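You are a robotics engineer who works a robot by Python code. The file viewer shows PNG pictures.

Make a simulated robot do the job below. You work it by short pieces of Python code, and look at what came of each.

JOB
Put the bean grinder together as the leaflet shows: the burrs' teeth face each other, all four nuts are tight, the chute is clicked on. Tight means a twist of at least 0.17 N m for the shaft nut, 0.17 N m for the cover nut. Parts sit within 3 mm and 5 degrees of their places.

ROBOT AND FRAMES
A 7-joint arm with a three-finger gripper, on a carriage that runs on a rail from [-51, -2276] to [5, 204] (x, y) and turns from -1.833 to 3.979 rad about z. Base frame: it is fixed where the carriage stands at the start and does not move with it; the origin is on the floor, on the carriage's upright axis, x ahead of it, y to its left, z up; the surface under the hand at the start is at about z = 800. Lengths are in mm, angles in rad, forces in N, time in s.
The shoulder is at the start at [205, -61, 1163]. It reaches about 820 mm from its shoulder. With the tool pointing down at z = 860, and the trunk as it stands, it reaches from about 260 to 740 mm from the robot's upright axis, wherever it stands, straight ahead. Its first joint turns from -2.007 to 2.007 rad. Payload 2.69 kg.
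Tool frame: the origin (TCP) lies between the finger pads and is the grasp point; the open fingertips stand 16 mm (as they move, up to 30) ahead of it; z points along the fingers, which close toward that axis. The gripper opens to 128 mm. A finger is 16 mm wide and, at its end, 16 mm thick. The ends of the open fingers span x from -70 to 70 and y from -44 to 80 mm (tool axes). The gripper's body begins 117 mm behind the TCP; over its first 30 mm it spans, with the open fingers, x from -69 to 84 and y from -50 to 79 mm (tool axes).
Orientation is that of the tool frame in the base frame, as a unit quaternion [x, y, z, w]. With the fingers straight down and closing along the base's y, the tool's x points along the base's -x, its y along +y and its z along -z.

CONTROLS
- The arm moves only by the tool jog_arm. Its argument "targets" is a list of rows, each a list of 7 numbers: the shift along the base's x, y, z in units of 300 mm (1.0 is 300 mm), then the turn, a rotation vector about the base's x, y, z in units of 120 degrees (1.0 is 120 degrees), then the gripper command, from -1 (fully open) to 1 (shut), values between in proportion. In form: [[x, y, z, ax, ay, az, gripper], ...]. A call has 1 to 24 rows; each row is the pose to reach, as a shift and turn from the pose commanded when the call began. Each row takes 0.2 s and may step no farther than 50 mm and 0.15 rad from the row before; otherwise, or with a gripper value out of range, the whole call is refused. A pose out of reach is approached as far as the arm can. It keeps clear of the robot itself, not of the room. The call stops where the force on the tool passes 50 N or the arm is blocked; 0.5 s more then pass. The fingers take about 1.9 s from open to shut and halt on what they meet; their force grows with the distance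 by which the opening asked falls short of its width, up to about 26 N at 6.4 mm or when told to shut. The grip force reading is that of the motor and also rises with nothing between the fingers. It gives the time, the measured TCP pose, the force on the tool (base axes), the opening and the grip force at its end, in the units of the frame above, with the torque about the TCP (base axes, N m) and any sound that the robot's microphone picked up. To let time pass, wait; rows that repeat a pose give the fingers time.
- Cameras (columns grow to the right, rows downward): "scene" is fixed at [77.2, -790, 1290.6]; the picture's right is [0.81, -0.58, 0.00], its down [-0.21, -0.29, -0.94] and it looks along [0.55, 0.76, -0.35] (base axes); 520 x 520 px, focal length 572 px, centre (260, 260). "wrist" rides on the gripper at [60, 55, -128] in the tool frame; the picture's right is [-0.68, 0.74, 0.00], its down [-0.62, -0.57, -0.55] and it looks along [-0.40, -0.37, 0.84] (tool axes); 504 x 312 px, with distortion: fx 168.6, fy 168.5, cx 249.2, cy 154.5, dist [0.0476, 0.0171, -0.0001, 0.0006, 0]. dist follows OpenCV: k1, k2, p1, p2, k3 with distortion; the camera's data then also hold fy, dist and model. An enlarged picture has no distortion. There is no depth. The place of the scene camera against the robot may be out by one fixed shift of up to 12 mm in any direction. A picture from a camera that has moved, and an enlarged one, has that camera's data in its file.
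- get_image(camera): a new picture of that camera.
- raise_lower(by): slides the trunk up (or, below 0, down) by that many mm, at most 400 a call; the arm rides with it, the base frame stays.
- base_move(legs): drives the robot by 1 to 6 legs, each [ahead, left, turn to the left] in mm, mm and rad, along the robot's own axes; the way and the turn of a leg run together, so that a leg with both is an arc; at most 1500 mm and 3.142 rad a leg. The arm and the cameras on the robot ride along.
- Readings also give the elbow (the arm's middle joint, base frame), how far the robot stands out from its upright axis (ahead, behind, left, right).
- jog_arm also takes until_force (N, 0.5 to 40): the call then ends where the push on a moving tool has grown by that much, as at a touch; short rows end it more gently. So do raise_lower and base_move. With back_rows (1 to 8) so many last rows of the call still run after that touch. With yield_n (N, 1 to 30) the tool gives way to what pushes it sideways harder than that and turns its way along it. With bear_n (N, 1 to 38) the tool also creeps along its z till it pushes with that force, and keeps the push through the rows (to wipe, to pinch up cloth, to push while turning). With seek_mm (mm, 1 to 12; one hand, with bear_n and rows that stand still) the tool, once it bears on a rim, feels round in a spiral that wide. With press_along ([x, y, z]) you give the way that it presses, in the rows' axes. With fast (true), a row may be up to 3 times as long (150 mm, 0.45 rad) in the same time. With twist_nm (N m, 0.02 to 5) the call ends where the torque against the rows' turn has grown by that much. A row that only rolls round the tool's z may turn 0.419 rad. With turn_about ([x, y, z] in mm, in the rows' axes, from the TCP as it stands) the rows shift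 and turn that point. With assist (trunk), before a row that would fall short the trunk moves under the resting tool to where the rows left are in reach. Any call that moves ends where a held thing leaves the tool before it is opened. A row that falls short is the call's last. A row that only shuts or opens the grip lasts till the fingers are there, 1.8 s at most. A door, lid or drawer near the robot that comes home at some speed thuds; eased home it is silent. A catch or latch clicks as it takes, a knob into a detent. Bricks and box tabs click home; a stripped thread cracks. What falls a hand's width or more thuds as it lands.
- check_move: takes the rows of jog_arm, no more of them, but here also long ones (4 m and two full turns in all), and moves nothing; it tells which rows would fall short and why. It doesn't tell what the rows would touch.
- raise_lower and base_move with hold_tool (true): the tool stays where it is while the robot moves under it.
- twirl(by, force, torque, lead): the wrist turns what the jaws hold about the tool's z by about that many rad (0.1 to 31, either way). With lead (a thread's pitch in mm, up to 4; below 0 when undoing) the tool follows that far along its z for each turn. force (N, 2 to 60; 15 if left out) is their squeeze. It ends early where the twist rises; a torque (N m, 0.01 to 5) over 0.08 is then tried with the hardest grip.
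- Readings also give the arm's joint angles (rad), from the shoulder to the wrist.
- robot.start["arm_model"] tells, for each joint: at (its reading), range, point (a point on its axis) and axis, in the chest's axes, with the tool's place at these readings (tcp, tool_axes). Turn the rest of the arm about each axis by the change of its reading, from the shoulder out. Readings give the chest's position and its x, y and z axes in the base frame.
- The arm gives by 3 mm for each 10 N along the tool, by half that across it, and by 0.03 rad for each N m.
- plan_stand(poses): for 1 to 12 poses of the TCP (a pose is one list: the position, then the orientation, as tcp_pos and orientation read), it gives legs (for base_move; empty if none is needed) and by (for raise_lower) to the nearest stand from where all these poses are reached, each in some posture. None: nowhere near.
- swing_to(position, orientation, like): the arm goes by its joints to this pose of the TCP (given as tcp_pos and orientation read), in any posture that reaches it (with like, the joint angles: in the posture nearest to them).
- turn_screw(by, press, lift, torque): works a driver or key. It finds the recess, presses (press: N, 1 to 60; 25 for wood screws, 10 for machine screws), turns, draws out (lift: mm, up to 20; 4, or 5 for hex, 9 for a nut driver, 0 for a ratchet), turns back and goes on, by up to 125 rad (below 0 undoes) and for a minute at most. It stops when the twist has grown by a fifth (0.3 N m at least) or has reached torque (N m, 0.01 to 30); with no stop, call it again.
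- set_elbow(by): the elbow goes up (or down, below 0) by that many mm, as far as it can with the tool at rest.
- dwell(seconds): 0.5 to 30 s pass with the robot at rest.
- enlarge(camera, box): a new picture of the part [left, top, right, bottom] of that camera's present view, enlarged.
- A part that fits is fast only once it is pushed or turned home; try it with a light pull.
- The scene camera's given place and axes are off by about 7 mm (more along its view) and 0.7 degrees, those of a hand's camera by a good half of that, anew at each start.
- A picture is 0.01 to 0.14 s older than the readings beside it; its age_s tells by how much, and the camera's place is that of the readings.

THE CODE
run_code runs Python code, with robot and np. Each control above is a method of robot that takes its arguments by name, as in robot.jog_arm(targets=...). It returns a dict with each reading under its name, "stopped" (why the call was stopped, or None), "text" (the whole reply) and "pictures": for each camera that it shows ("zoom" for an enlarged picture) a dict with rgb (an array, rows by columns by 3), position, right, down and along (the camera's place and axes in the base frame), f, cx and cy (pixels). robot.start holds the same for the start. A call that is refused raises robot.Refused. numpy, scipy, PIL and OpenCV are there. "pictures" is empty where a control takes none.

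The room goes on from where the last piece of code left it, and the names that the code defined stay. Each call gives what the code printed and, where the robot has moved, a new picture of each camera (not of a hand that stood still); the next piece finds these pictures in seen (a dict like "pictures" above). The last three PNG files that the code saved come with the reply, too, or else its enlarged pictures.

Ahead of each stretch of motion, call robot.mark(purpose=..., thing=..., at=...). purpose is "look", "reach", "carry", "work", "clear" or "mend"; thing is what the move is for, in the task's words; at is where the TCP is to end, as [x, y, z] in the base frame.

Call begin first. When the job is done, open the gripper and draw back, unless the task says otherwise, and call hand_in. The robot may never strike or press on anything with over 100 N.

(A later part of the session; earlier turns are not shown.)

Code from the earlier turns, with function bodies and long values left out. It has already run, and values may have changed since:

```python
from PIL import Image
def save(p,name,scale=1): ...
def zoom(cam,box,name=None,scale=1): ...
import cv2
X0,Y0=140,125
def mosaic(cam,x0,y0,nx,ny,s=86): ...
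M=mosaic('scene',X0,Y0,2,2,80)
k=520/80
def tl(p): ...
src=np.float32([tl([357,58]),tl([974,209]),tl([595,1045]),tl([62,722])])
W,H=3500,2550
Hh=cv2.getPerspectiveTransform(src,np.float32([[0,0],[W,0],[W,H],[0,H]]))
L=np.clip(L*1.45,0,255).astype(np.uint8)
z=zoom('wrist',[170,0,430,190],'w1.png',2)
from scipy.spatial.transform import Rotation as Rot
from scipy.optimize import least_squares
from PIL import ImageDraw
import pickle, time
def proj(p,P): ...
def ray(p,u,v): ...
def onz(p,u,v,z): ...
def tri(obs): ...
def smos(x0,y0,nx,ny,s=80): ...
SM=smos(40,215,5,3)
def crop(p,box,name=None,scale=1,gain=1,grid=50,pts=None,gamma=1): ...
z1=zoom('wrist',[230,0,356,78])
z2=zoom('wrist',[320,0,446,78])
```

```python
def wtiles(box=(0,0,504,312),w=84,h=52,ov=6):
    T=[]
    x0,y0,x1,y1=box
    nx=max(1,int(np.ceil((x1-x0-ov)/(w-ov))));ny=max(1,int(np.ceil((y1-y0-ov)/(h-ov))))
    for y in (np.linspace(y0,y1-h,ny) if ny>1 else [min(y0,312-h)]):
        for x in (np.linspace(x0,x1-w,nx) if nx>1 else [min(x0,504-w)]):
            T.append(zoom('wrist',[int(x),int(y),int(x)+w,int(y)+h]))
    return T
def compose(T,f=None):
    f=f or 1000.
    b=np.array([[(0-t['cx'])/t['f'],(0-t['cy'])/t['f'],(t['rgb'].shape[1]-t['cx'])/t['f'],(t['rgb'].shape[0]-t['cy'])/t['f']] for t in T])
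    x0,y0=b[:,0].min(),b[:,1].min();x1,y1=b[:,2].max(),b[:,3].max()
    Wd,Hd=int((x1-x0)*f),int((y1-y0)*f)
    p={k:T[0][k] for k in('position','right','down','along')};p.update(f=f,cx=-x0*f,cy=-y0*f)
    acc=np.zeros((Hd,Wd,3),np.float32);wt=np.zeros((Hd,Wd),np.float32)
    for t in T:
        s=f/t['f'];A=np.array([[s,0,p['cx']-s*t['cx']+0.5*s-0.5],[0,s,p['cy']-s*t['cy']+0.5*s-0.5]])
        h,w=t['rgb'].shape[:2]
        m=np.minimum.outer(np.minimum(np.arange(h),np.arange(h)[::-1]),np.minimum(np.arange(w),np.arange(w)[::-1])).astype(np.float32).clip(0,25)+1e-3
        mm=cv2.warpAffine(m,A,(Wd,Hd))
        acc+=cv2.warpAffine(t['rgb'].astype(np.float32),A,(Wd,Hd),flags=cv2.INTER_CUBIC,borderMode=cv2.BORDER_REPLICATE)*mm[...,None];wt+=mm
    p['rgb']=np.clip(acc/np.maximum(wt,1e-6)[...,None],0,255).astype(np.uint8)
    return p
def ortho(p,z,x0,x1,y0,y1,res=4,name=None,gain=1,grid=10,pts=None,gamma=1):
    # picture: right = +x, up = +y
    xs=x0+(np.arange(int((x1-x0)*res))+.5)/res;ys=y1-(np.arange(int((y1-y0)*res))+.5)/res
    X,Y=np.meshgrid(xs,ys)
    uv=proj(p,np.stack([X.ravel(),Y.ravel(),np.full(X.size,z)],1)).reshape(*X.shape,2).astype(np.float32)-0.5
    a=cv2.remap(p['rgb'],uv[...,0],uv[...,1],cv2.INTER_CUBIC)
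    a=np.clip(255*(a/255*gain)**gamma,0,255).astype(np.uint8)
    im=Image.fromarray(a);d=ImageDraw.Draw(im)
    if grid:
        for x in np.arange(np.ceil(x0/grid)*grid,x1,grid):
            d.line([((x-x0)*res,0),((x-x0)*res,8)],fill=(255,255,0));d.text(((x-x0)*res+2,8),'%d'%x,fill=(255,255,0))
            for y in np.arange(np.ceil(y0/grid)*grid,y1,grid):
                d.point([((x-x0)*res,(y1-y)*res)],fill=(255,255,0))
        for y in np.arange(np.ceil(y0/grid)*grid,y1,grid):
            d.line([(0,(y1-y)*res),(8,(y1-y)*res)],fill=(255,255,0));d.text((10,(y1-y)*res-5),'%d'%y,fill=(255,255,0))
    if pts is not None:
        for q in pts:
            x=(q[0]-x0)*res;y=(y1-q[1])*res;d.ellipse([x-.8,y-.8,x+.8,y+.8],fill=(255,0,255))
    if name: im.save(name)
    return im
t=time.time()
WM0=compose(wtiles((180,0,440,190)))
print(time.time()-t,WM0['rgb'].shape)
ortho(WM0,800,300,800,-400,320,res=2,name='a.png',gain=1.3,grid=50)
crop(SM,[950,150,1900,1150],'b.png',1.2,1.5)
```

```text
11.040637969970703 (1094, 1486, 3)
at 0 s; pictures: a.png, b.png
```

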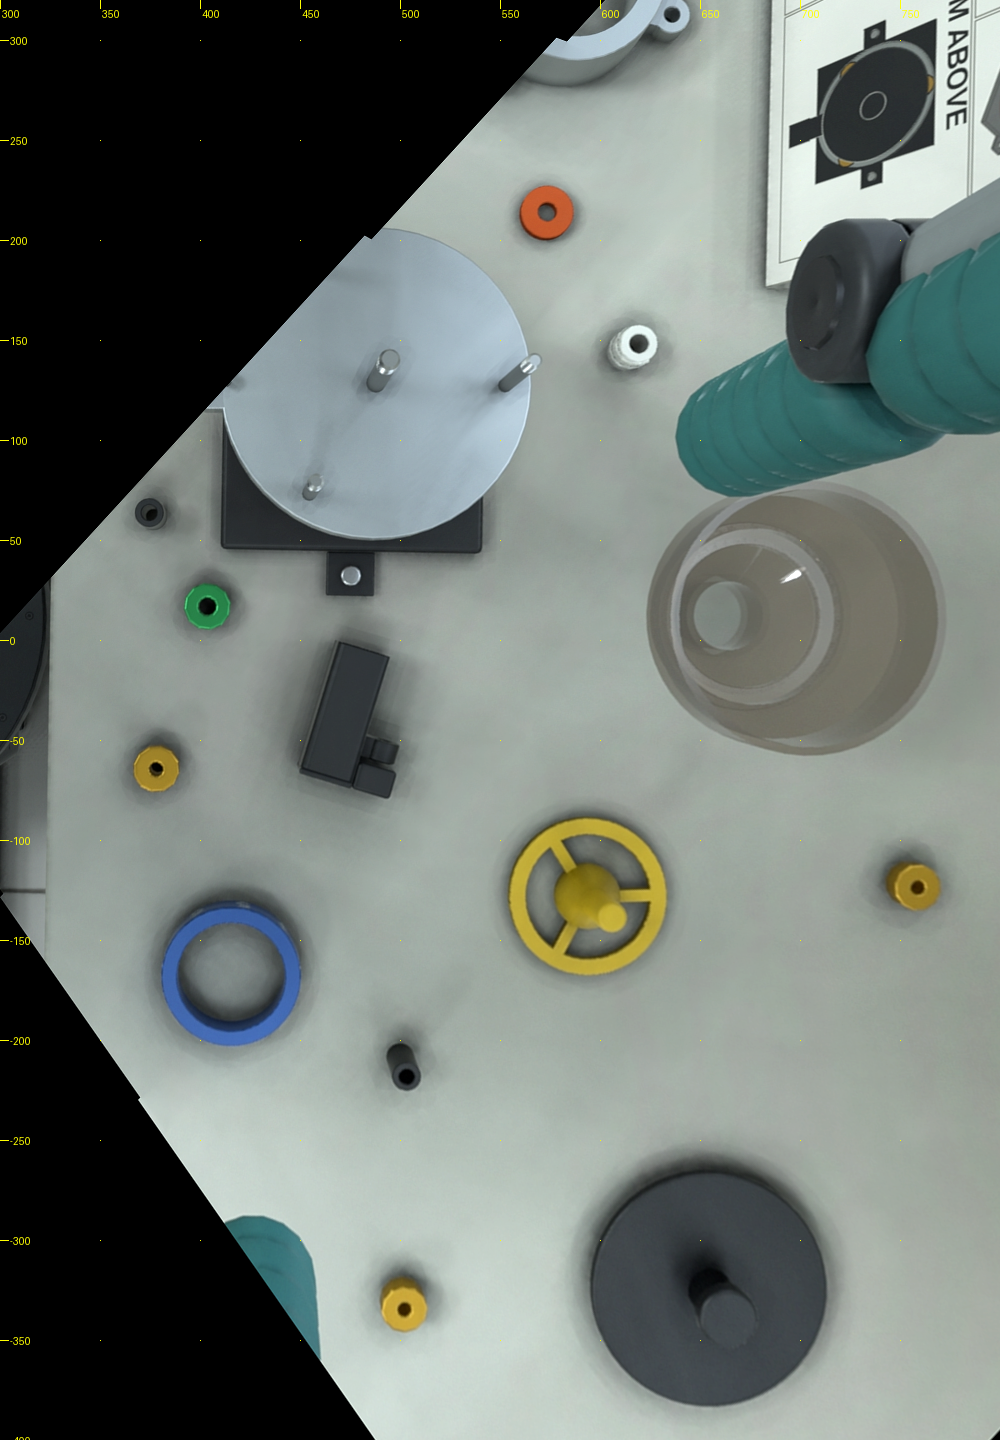

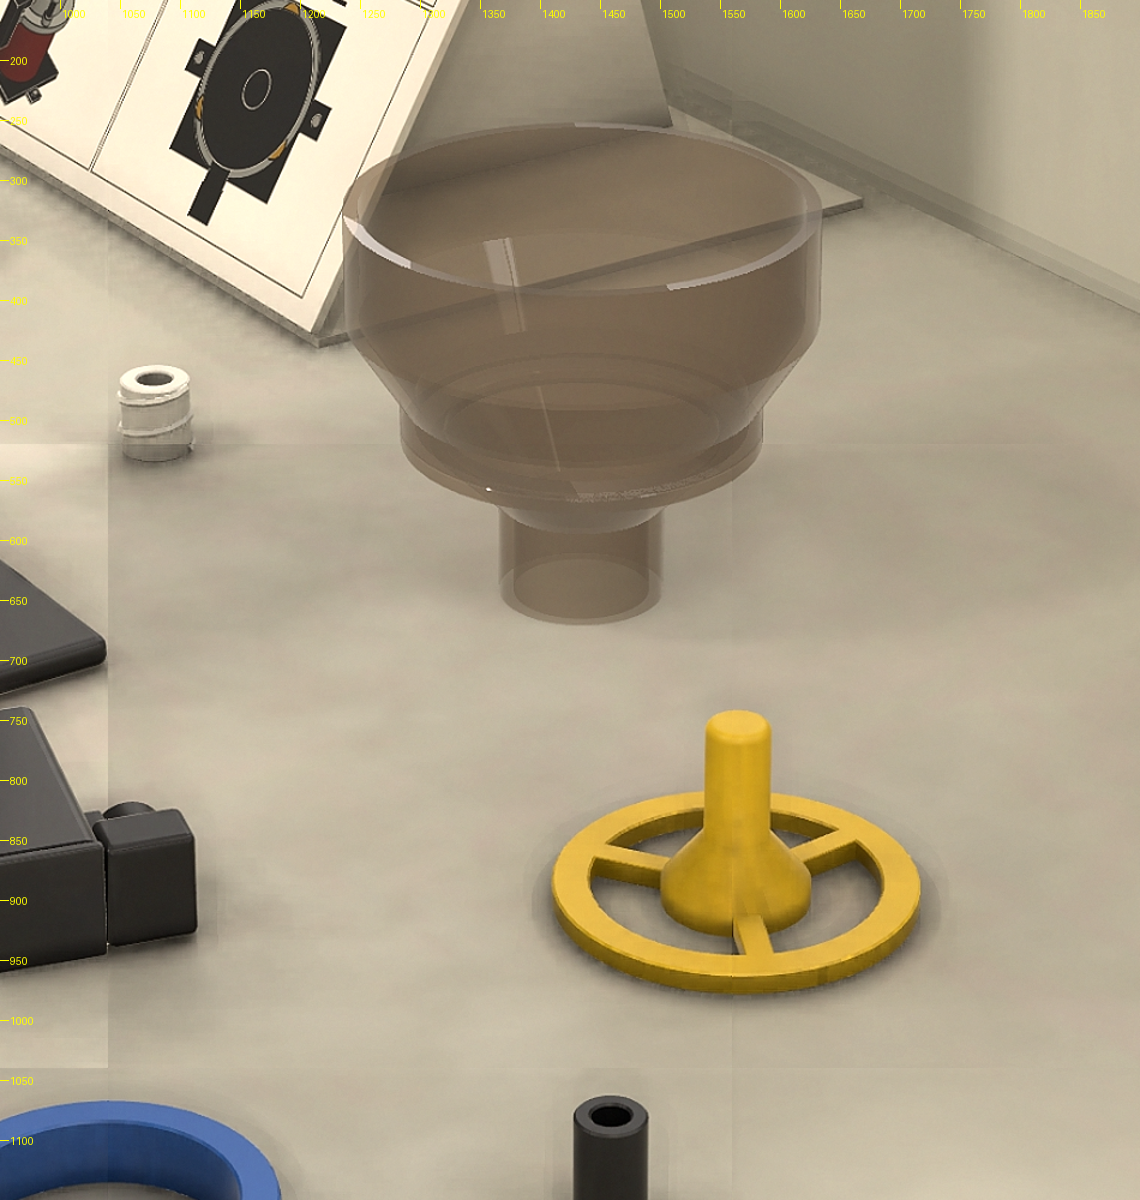

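```python
def wo(px,py): return tuple(proj(WM0,[300+px/2,320-py/2,800])[0])
def sa(px,py): return (50+px/1.5,100+py/1.5)
def sb(px,py): return (200+px/1.4,600+py/1.4)
def sc(px,py): return (950+px/1.2,150+py/1.2)
pts={
'shaft_top':(wo(389.5,359),sa(973,147)),
'shaft_base':(wo(376,383),sa(986,376)),
'stud_x_top':(wo(535,360),sa(1235,84)),
'stud_x_base':(wo(505,386),sa(1247,319)),
'stud_m_top':(wo(315,482),sa(941,237)),
'green':(wo(207.5,606),sb(601,336)),
'nut1':(wo(156,769),sb(664,568)),
'sp2':(wo(149,512),sb(357,230)),
'sp3':(wo(406.5,1076),sc(611,1114)),
'auger':(wo(638.5,343),sc(154,378)),
'guardtop':(wo(612,918),sc(738,724)),
'blue':(wo(231,977),sb(1160,776)),
'screw':(wo(351,575),sb(914,228)),
}
for k,(a,b) in pts.items():
    X,e=tri([(WM0,*a),(SM,*b)]);print(k,X,np.round(e,1))
print(robot.check_move(targets=[[0,0,0,0,0,0,-1]])['text'])
```

```text
shaft_top [474.39 105.7  955.62] [0. 0.]
shaft_base [474.43 106.32 910.57] [0.5 0.5]
stud_x_top [526.78 104.7  957.59] [0.6 0.6]
stud_x_base [526.87 104.83 910.47] [0.3 0.3]
stud_m_top [447.48  61.23 957.18] [0. 0.]
green [403.74  17.18 819.9 ] [0.7 0.7]
nut1 [379.17 -61.7  818.81] [0.4 0.4]
sp2 [376.13  61.7  831.14] [1.1 1.1]
sp3 [ 501.19 -207.45  827.99] [2.2 2.2]
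auger [609.68 141.13 829.38] [0.9 0.9]
guardtop [ 592.72 -127.1   847.37] [2.5 2.5]
blue [ 416.4  -163.05  817.62] [0.7 0.7]
screw [474.3   31.95 813.97] [0.1 0.1]
every row is in reach
at 0 s; pictures: scene, wrist
```

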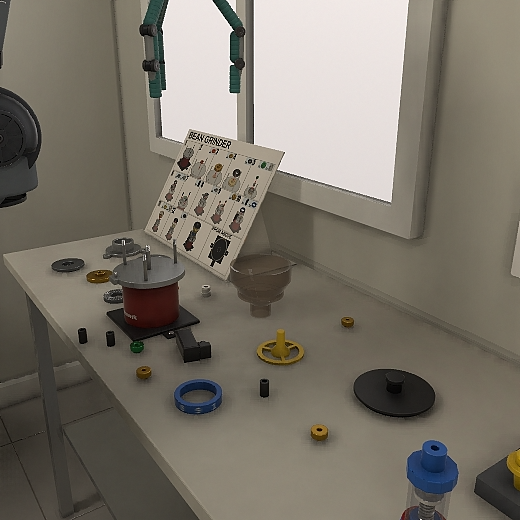

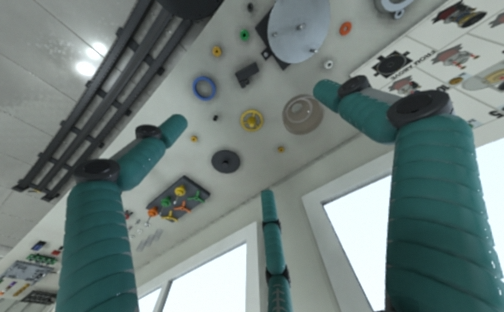

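```python
def sa_(px,py,z): return onz(SM,*sa(px,py),z)
for n,(px,py,z) in dict(upper=(197,324,817),carrier=(508,406,821),lower=(680,625,812),cover=(733,101,831),chamber_far=(1050,241,835),coverear1=(575,237,812),coverear2=(945,185,812),stud3=(735,96,957.5),pin=(663,407,921)).items():
    print(n,sa_(px,py,z))
print('nut2',onz(WM0,*wo(917,887),818),'nut3',onz(WM0,*wo(404,1309),818),'lid',onz(WM0,*wo(708,1289),815),'washer',onz(WM0,*wo(547,212),811),'hop',onz(WM0,*wo(718,615),805))
am=robot.start['arm_model']
def fk(q,chest=np.array([0.6,0.4,1183.2])):
    R=np.eye(3);t=np.zeros(3);ptsj=[]
    for i in range(7):
        a=np.array(am['axis'][i]);a/=np.linalg.norm(a);p=np.array(am['point'][i])
        ptsj.append(R@p+t+chest)
        Ri=Rot.from_rotvec(a*(q[i]-am['at'][i])).as_matrix()
        t=R@(p-Ri@p)+t;R=R@Ri
    return R@np.array(am['tcp'])+t+chest,R@np.array(am['tool_axes']).T,np.array(ptsj)
RD=np.diag([-1.,1,-1])
def Rz(a): return Rot.from_euler('z',a,degrees=True).as_matrix()
def Rx(a): return Rot.from_euler('x',a,degrees=True).as_matrix()
def Ry(a): return Rot.from_euler('y',a,degrees=True).as_matrix()
def down(yaw): return Rz(yaw)@RD
def quat(R): return Rot.from_matrix(R).as_quat().tolist()
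for n,P,yaw in [('washer',[570,210,830],-31),('cover',[565,430,845],-31),('upper',[420,400,835],-31),('nut2',[746,-119,835],-31),('lid',[648,-315,850],-31),('top',[474,106,1130],-31),('hop',[657,13,900],-31),('sp1',[345,90,840],-31)]:
    r=robot.plan_stand(poses=[P+quat(down(yaw))]);print(n,{k:v for k,v in r.items() if k not in('pictures','text')})
z=zoom('scene',[125,0,255,130],'a.png',2)
```

```text
upper [434.73 466.68 817.  ]
carrier [471.85 363.85 821.  ]
lower [463.15 246.34 812.  ]
cover [587.74 507.59 831.  ]
chamber_far [602.96 355.57 835.  ]
coverear1 [534.72 485.03 812.  ]
coverear2 [626.11 466.81 812.  ]
stud3 [448.68 152.95 957.5 ]
pin [409.99 101.62 921.  ]
nut2 [ 747.58 -119.06  818.  ] nut3 [ 499.42 -323.21  818.  ] lid [ 647.72 -315.37  815.  ] washer [570.51 210.02 811.  ] hop [656.86  12.44 805.  ]
washer {'stopped': None, 'legs': [[1.1, 49.8, 0.0]], 'by': 0.0}
cover {'stopped': None, 'legs': [[3.9, 175.1, 0.0], [0.0, 0.0, 0.262]], 'by': 0.0}
upper {'stopped': None, 'legs': [[2.1, 91.8, 0.0]], 'by': 0.0}
nut2 {'stopped': None, 'legs': None, 'by': None}
lid {'stopped': None, 'legs': [[-4.7, -208.1, 0.0]], 'by': 0.0}
top {'stopped': None, 'legs': [], 'by': 0.0}
hop {'stopped': None, 'legs': [[0.0, 0.0, 0.262]], 'by': 0.0}
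sp1 {'stopped': None, 'legs': [], 'by': 0.0}
at 0 s; pictures: scene, wrist, a.png
```

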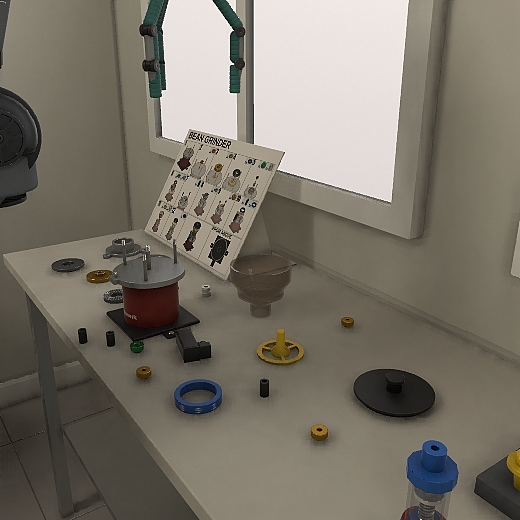

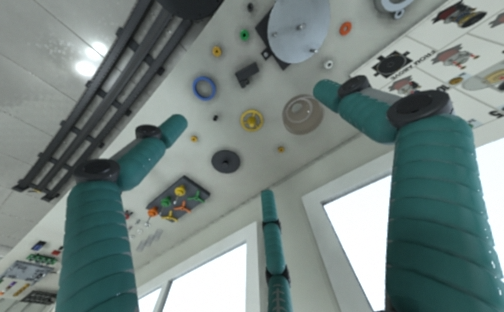

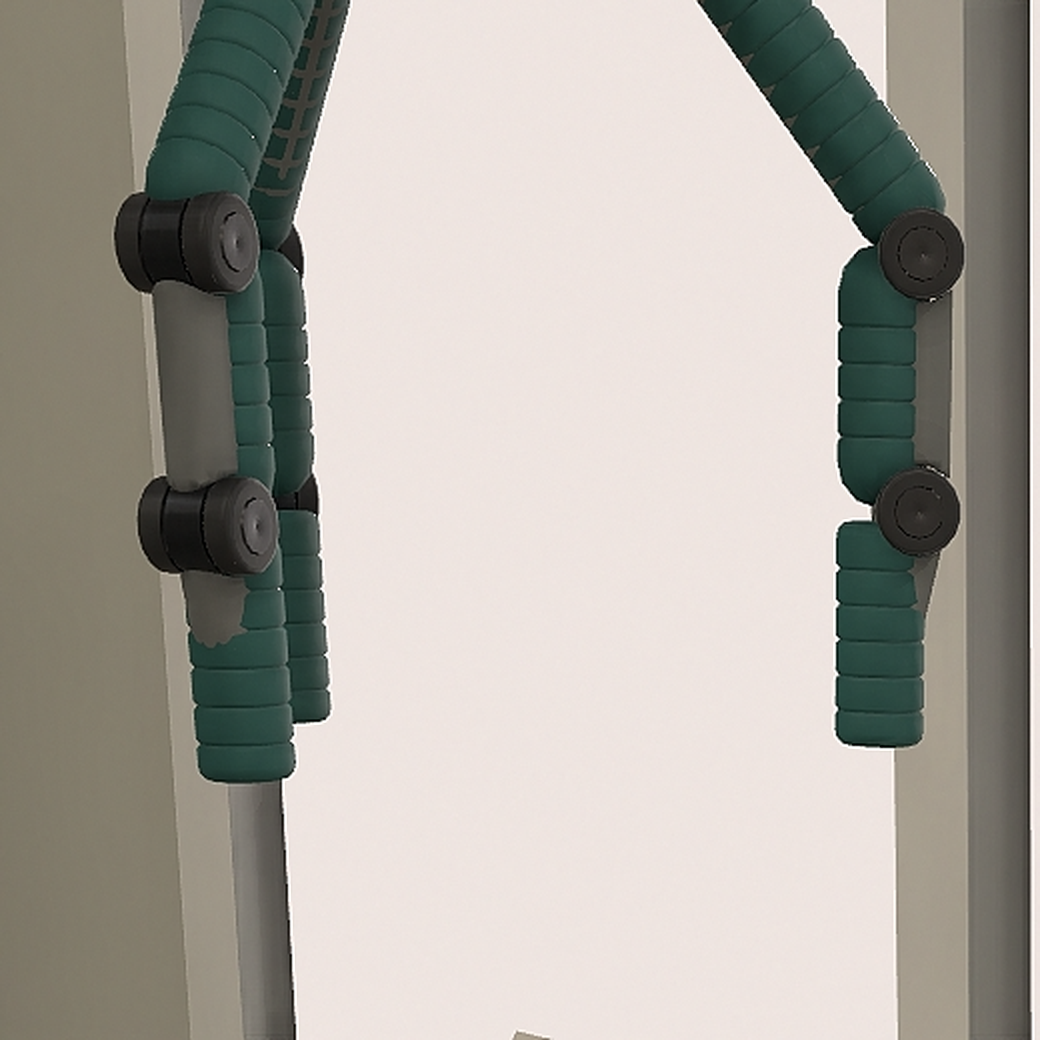

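```python
def P7(P,yaw=-31): return list(P)+quat(down(yaw))
poses=[P7(p) for p in [[570,210,832],[472,364,832],[463,246,832],[610,141,845],[404,17,836],[588,315,850],[435,467,836],[376,62,845],[345,90,845],[501,-207,845],[588,508,848],[474,106,1030]]]
r=robot.plan_stand(poses=poses);print(r['legs'],r['by'])
r=robot.plan_stand(poses=poses[:9]+poses[10:]);print(r['legs'],r['by'])
rng=np.array(am['range'])
def ik(P,R,base=(0,0,0,0),q0=None):
    # base: x,y,heading(rad),dz
    Rb=Rz(np.degrees(base[2]));ch=np.array([0.6+base[0],0.4+base[1],1183.2+base[3]])
    Pl=Rb.T@(np.array(P)-ch);Rl=Rb.T@R
    q0=np.array(am['at']) if q0 is None else np.array(q0)
    def res(q):
        p,r,_=fk(q,np.zeros(3))
        return np.r_[p-Pl,300*Rot.from_matrix(r@Rl.T).as_rotvec(),0.3*(q-q0)]
    s=least_squares(res,np.clip(q0,rng[:,0]+1e-3,rng[:,1]-1e-3),bounds=(rng[:,0],rng[:,1]))
    return s.x,np.linalg.norm(res(s.x)[:6])
for base in [(4,180,0.26,0),(4,180,0,0),(4,180,0.26,-40)]:
    print(base)
    for p in poses:
        q,e=ik(p[:3],down(-31),base);print('  ',p[:3],q,round(e,1))
for lean in [0,3,5,8,10]:
    q,e=ik([747,-119,836],Ry(-lean)@down(-31),(-3,-120,0,0));print(lean,q,e)
```

```text
[[4.5, 201.1, 0.0], [0.0, 0.0, 0.262]] 0.0
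[[4.5, 201.1, 0.0], [0.0, 0.0, 0.262]] 0.0
(4, 180, 0.26, 0)
   [570, 210, 832] [ 0.61 -0.54  0.96  1.84 -0.1   0.4   0.63] 0.0
   [472, 364, 832] [ 0.73 -1.2   0.95  1.87 -0.09  0.37  1.17] 0.0
   [463, 246, 832] [ 0.97 -1.21  0.89  2.07 -0.05  0.2   0.99] 0.0
   [610, 141, 845] [ 0.61 -0.35  0.98  1.66 -0.15  0.57  0.39] 0.0
   [404, 17, 836] [ 1.17 -0.68  0.83  2.4   0.02 -0.1   0.34] 0.0
   [588, 315, 850] [ 0.46 -0.58  0.97  1.66 -0.15  0.59  0.77] 0.0
   [435, 467, 836] [ 0.58 -1.28  0.99  1.71 -0.13  0.51  1.37] 0.0
   [376, 62, 845] [ 1.43 -1.21  0.79  2.4   0.01 -0.06  0.6 ] 0.0
   [345, 90, 845] [ 1.62 -1.55  0.79  2.39  0.01 -0.05  0.74] 0.0
   [501, -207, 845] [ 1.01 -0.01  1.07  1.42 -0.2   0.76 -0.4 ] 0.0
   [588, 508, 848] [ 0.12 -0.53  1.17  1.17 -0.25  0.94  0.96] 0.0
   [474, 106, 1030] [ 0.6  -0.2   0.17  2.24 -0.22  0.85  0.18] 0.0
(4, 180, 0, 0)
   [570, 210, 832] [ 0.54 -0.83  0.99  1.73 -0.12  0.49  0.71] 0.0
   [472, 364, 832] [ 0.6  -1.38  1.    1.71 -0.13  0.5   1.19] 0.0
   [463, 246, 832] [ 0.87 -1.42  0.93  1.93 -0.08  0.32  1.02] 0.0
   [610, 141, 845] [ 0.5  -0.59  1.    1.61 -0.16  0.62  0.47] 0.0
   [404, 17, 836] [ 1.12 -1.04  0.84  2.3   0.19  0.    0.27] 0.0
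   [588, 315, 850] [ 0.34 -0.81  1.01  1.55 -0.17  0.68  0.83] 0.0
   [435, 467, 836] [ 0.42 -1.41  1.05  1.55 -0.16  0.64  1.37] 0.0
   [376, 62, 845] [ 1.26 -1.38  0.8   2.34  0.29  0.    0.37] 0.0
   [345, 90, 845] [ 1.42 -1.67  0.8   2.34  0.35  0.    0.44] 0.0
   [501, -207, 845] [ 0.86 -0.18  1.05  1.49 -0.18  0.71 -0.32] 0.0
   [588, 508, 848] [-0.09 -0.62  1.21  1.05 -0.27  1.02  0.97] 0.0
   [474, 106, 1030] [ 0.41 -0.37  0.17  2.24 -0.22  0.85  0.28] 0.0
(4, 180, 0.26, -40)
   [570, 210, 832] [ 0.57 -0.48  0.83  1.89 -0.12  0.49  0.59] 0.0
   [472, 364, 832] [ 0.62 -1.07  0.8   1.98 -0.1   0.41  1.14] 0.0
   [463, 246, 832] [ 0.81 -1.02  0.73  2.21 -0.06  0.23  0.94] 0.0
   [610, 141, 845] [ 0.59 -0.32  0.87  1.69 -0.17  0.67  0.36] 0.0
   [404, 17, 836] [ 0.86 -0.21  0.65  2.52  0.01 -0.03  0.15] 0.0
   [588, 315, 850] [ 0.42 -0.53  0.85  1.7  -0.17  0.68  0.74] 0.0
   [435, 467, 836] [ 0.49 -1.18  0.85  1.81 -0.14  0.56  1.35] 0.0
   [376, 62, 845] [ 1.2  -0.9   0.61  2.57  0.01 -0.04  0.52] 0.0
   [345, 90, 845] [ 1.46 -1.37  0.61  2.53  0.32  0.    0.4 ] 0.0
   [501, -207, 845] [ 1.01 -0.01  0.97  1.44 -0.22  0.85 -0.42] 0.0
   [588, 508, 848] [ 0.11 -0.51  1.07  1.2  -0.27  1.02  0.93] 0.0
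   [474, 106, 1030] [ 0.6  -0.2   0.09  2.14 -0.29  1.06  0.11] 0.0
0 [-0.    0.    1.58  0.27 -0.44  1.52  0.1 ] 8.469093940584264
3 [ 0.07 -0.1   1.49  0.46 -0.38  1.34  0.19] 0.004904577809198662
5 [ 0.15 -0.2   1.4   0.67 -0.32  1.15  0.28] 0.00144368764090242
8 [ 0.22 -0.29  1.33  0.85 -0.27  0.96  0.36] 0.0008027750479191135
10 [ 0.26 -0.34  1.29  0.95 -0.24  0.85  0.42] 0.0009072161267221582
at 0 s; pictures: scene, wrist
```

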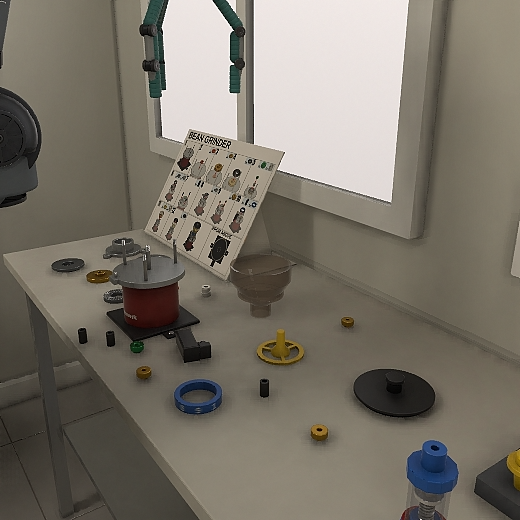

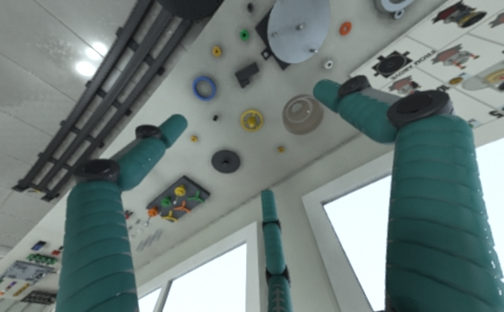

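```python
class St: pass
st=St();st.P=np.array(robot.start['tcp_pos']);st.R=Rot.from_quat(robot.start['orientation']).as_matrix();st.w=128.;st.r=robot.start
LOG=[]
def gcmd(w): return float(np.clip(1-2*w/128,-1,1))
def meas(r=None):
    r=r or st.r
    return np.array(r['tcp_pos']),Rot.from_quat(r['orientation']).as_matrix()
def yawtilt(R):
    Q=R@RD;e=Rot.from_matrix(Q).as_euler('zyx',degrees=True);return e
def show(r,full=False):
    st.r=r;LOG.append({k:v for k,v in r.items() if k!='pictures'})
    P,R=meas(r)
    print('t',r['clock'],'P',P,'cmd',st.P,'yaw/ty/tx',yawtilt(R),'F',r['wrist_force'],'T',r['wrist_torque'],'w',r['grip_width'],'gf',r['grip_force'],'stop',r['stopped'])
    known=('clock','tcp_pos','orientation','wrist_force','wrist_torque','grip_width','grip_force','elbow','trunk','stands','chest','robot x')
    for l in r['text'].split('\n'):
        if full or not l.startswith(known): print('   ',l)
def sync():
    st.P,st.R=meas()
def rows_from(poses):
    return [list(map(float,np.r_[(np.array(P)-st.P)/300,Rot.from_matrix(R@st.R.T).as_rotvec()/np.radians(120),gcmd(w)])) for P,R,w in poses]
def run(poses,quiet=False,**kw):
    r=None
    for i in range(0,len(poses),24):
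        ch=poses[i:i+24]
        r=robot.jog_arm(targets=rows_from(ch),**kw);st.r=r
        st.P,st.R,st.w=np.array(ch[-1][0],float),ch[-1][1],ch[-1][2]
        if r['stopped'] or 'bear_n' in kw or 'yield_n' in kw:
            sync()
            if r['stopped']: break
    if not quiet: show(r)
    return r
def slerp(R0,R1,t): return Rot.from_rotvec(t*Rot.from_matrix(R1@R0.T).as_rotvec()).as_matrix()@R0
def plan(wps,step=45,rstep=0.14,blend=30,ease=True):
    # wps: list of (P,R or None,w or None); rounded corners, eased ends
    Ps=[st.P];Rs=[st.R];ws=[st.w]
    for P,R,w in wps:
        Ps.append(np.array(P,float));Rs.append(Rs[-1] if R is None else R);ws.append(ws[-1] if w is None else w)
    n=len(Ps)-1
    Ls=[np.linalg.norm(Ps[i+1]-Ps[i]) for i in range(n)]
    def at(s):
        i=min(int(s),n-1);t=s-i
        P=Ps[i]+(Ps[i+1]-Ps[i])*t
        for j in range(1,n):
            b=min(blend,Ls[j-1]/2,Ls[j]/2)
            if b<1e-6: continue
            s0=j-b/Ls[j-1];s1=j+b/Ls[j]
            if s0<s<s1:
                u=0.5*(s-s0)/(j-s0) if s<j else 0.5+0.5*(s-j)/(s1-j)
                A=Ps[j]+(Ps[j-1]-Ps[j])*b/Ls[j-1];B=Ps[j]+(Ps[j+1]-Ps[j])*b/Ls[j]
                P=(1-u)**2*A+2*u*(1-u)*Ps[j]+u*u*B
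        return P,slerp(Rs[i],Rs[i+1],t),ws[i]+(ws[i+1]-ws[i])*t
    ss=np.linspace(0,n,80*n+1);D=[at(s) for s in ss]
    c=np.r_[0,np.cumsum([max(np.linalg.norm(D[k+1][0]-D[k][0])/step,Rot.from_matrix(D[k+1][1]@D[k][1].T).magnitude()/rstep,1e-9) for k in range(len(D)-1)])]
    tot=c[-1];N=max(1,int(np.ceil(tot)))
    while True:
        wt=np.ones(N)
        if ease and N>=3: wt[0]=0.55;wt[-1]=0.35
        if ease and N>=5: wt[-2]=0.7
        if wt.sum()>=tot: break
        N+=1
    cs=np.cumsum(wt)/wt.sum()*tot
    return [at(float(np.interp(x,c,ss))) for x in cs]
def move(wps,step=45,rstep=0.14,blend=30,hold=0,**kw):
    ps=plan(wps,step,rstep,blend);ps+= [ps[-1]]*hold
    return run(ps,**kw)
def check(wps,**k):
    ps=plan(wps,**k)
    if len(ps)>24: ps=[ps[int(i)] for i in np.linspace(0,len(ps)-1,24)]
    print(len(ps),robot.check_move(targets=rows_from(ps))['text'])
VIEWS={}
def snap(name,box=(0,0,504,312)):
    p=compose(wtiles(box));p['P'],p['R']=meas();p['w']=st.r['grip_width'];VIEWS[name]=p;return p
WM0['P'],WM0['R']=meas(robot.start);VIEWS['v0']=WM0
robot.mark(purpose='reach',thing='orange washer',at=[570,210,836])
r=robot.base_move(legs=[[4.3,190,0]]);st.r=r;sync();show(r,True)
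p=snap('v1',(150,0,480,200))
ortho(p,805,300,800,-250,500,res=2,name='a.png',gain=1.3,grid=50)
```

```text
t 1.9 P [ 487.2  147.2 1228.6] cmd [ 487.2  147.2 1228.6] yaw/ty/tx [-0.34  0.   -0.  ] F [-0.6, 0.6, 0.0] T [-0.03, 0.01, 0.01] w 127.8 gf 0.1 stop None
    clock: 1.9
    tcp_pos: [487.2, 147.2, 1228.6]
    orientation: [0.003, 1.0, 0.0, 0.0]
    wrist_force: [-0.6, 0.6, 0.0]
    wrist_torque: [-0.03, 0.01, 0.01]
    grip_width: 127.8
    grip_force: 0.1
    joint angles: [0.401, -0.489, 0.038, 1.513, -0.628, 1.937, -0.541]
    elbow: [255.1, 127.1, 1469.0]
    trunk travel left (down, up): [-800.0, 190.0]
    robot x, y, heading: [5.7, 188.8, -0.002]
    stands out: [563.0, 219.0, 230.0, 2674.0]
    chest position: [5.4, 188.3, 1182.3]
    chest axes: [[1.0, -0.004, -0.0002], [0.004, 1.0, -0.0007], [0.0002, 0.0006, 1.0]]
at 2 s; pictures: scene, wrist, a.png
```

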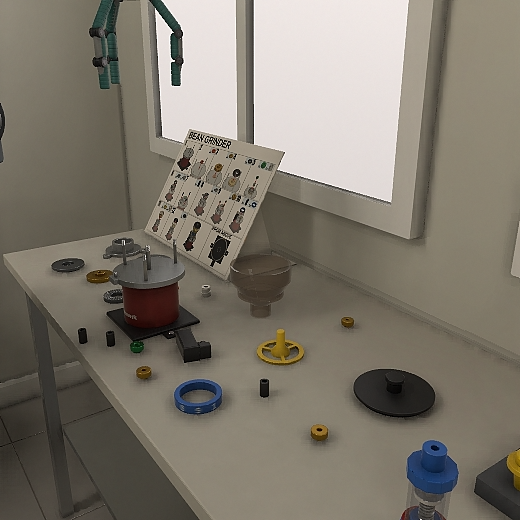

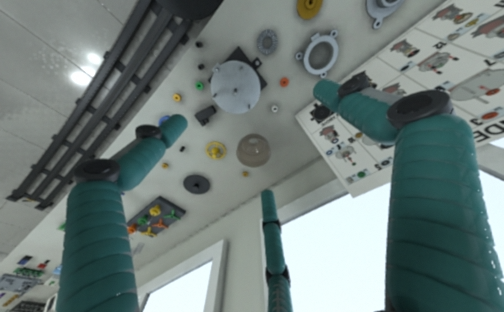

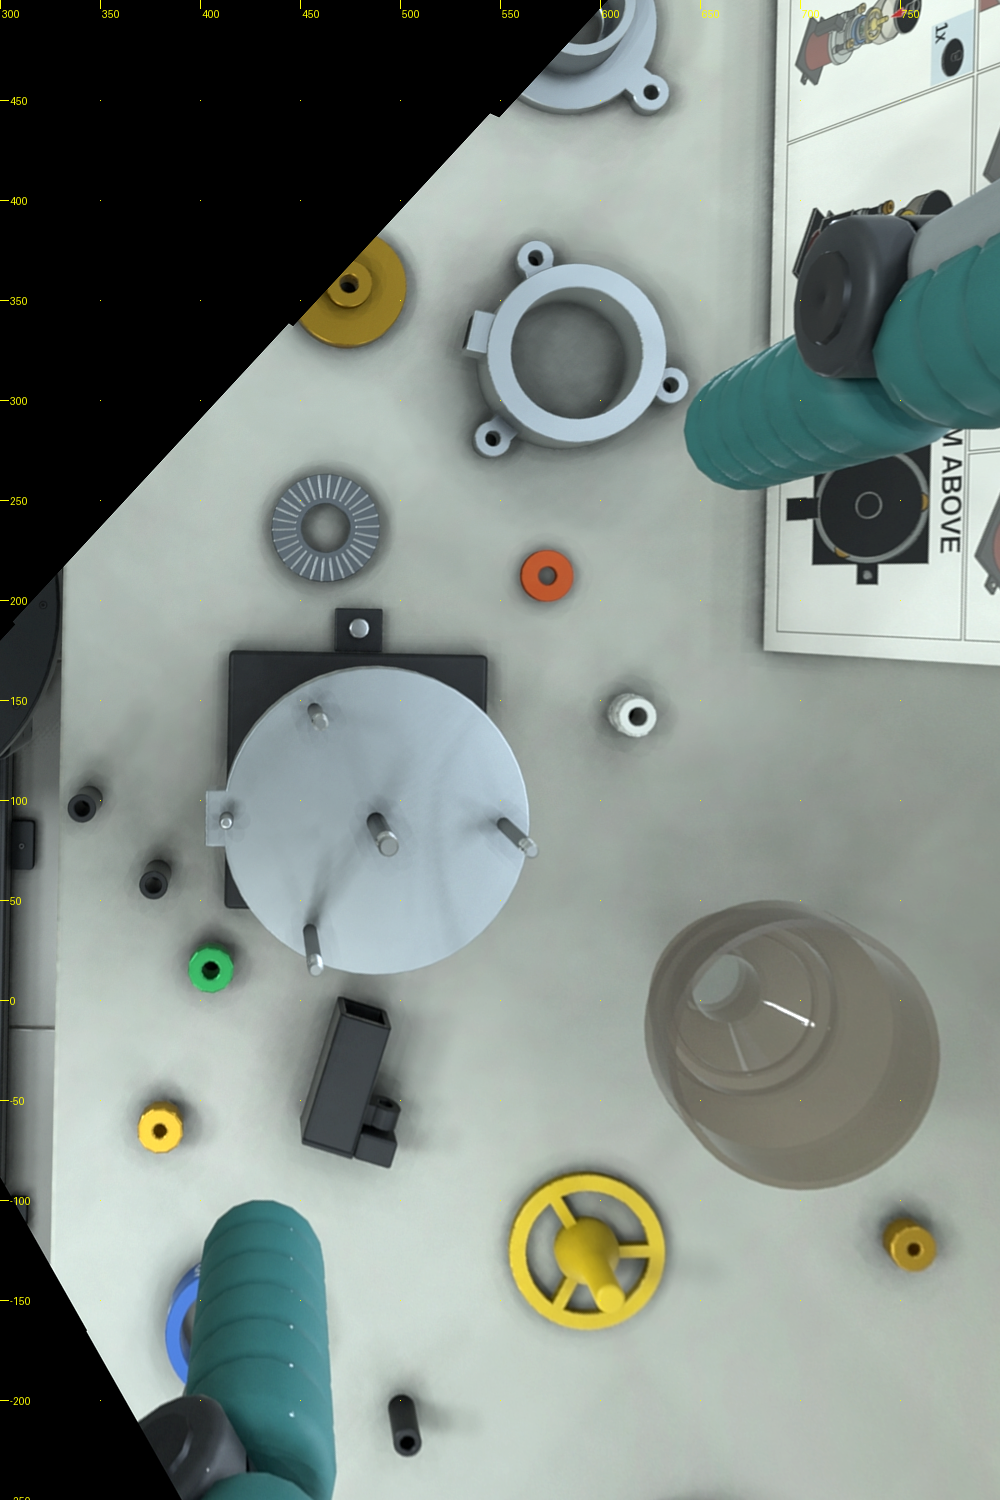

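```python
wps=[([571,210,930],down(-31),52)]
check(wps)
r=move(wps)
p=snap('v2',(130,0,440,250))
for k,v in VIEWS.items(): print(k,v['R'].T@(v['position']-v['P']),np.round(v['R'].T@v['along'],4).tolist(),np.round(v['R'].T@v['right'],4).tolist())
ortho(p,805,400,750,-60,380,res=3,name='a.png',gain=1.3,grid=50)
save(p,'b.png',0.7)
z=zoom('scene',[150,170,250,270],'c.png',2)
```

```text
9 every row is in reach
t 4.2 P [567.4 209.1 928.3] cmd [571. 210. 930.] yaw/ty/tx [-30.85   0.14  -0.08] F [-0.3, -0.5, 0.0] T [0.02, -0.01, -0.03] w 52.1 gf 0.1 stop None
    joint angles: [0.216, -0.386, 0.658, 1.934, -0.164, 0.641, 0.539]
    joints allow a turn about the tool's z of: [2.618, -3.491]
v0 [  60.45   53.45 -127.17] [-0.4061, -0.3708, 0.8353] [-0.6759, 0.737, -0.0016]
v1 [  59.73   54.94 -127.  ] [-0.4051, -0.3701, 0.8361] [-0.6748, 0.738, -0.0004]
v2 [  60.75   54.48 -127.35] [-0.4022, -0.37, 0.8375] [-0.6775, 0.7355, -0.0004]
at 4 s; pictures: scene, wrist, a.png, b.png, c.png
```

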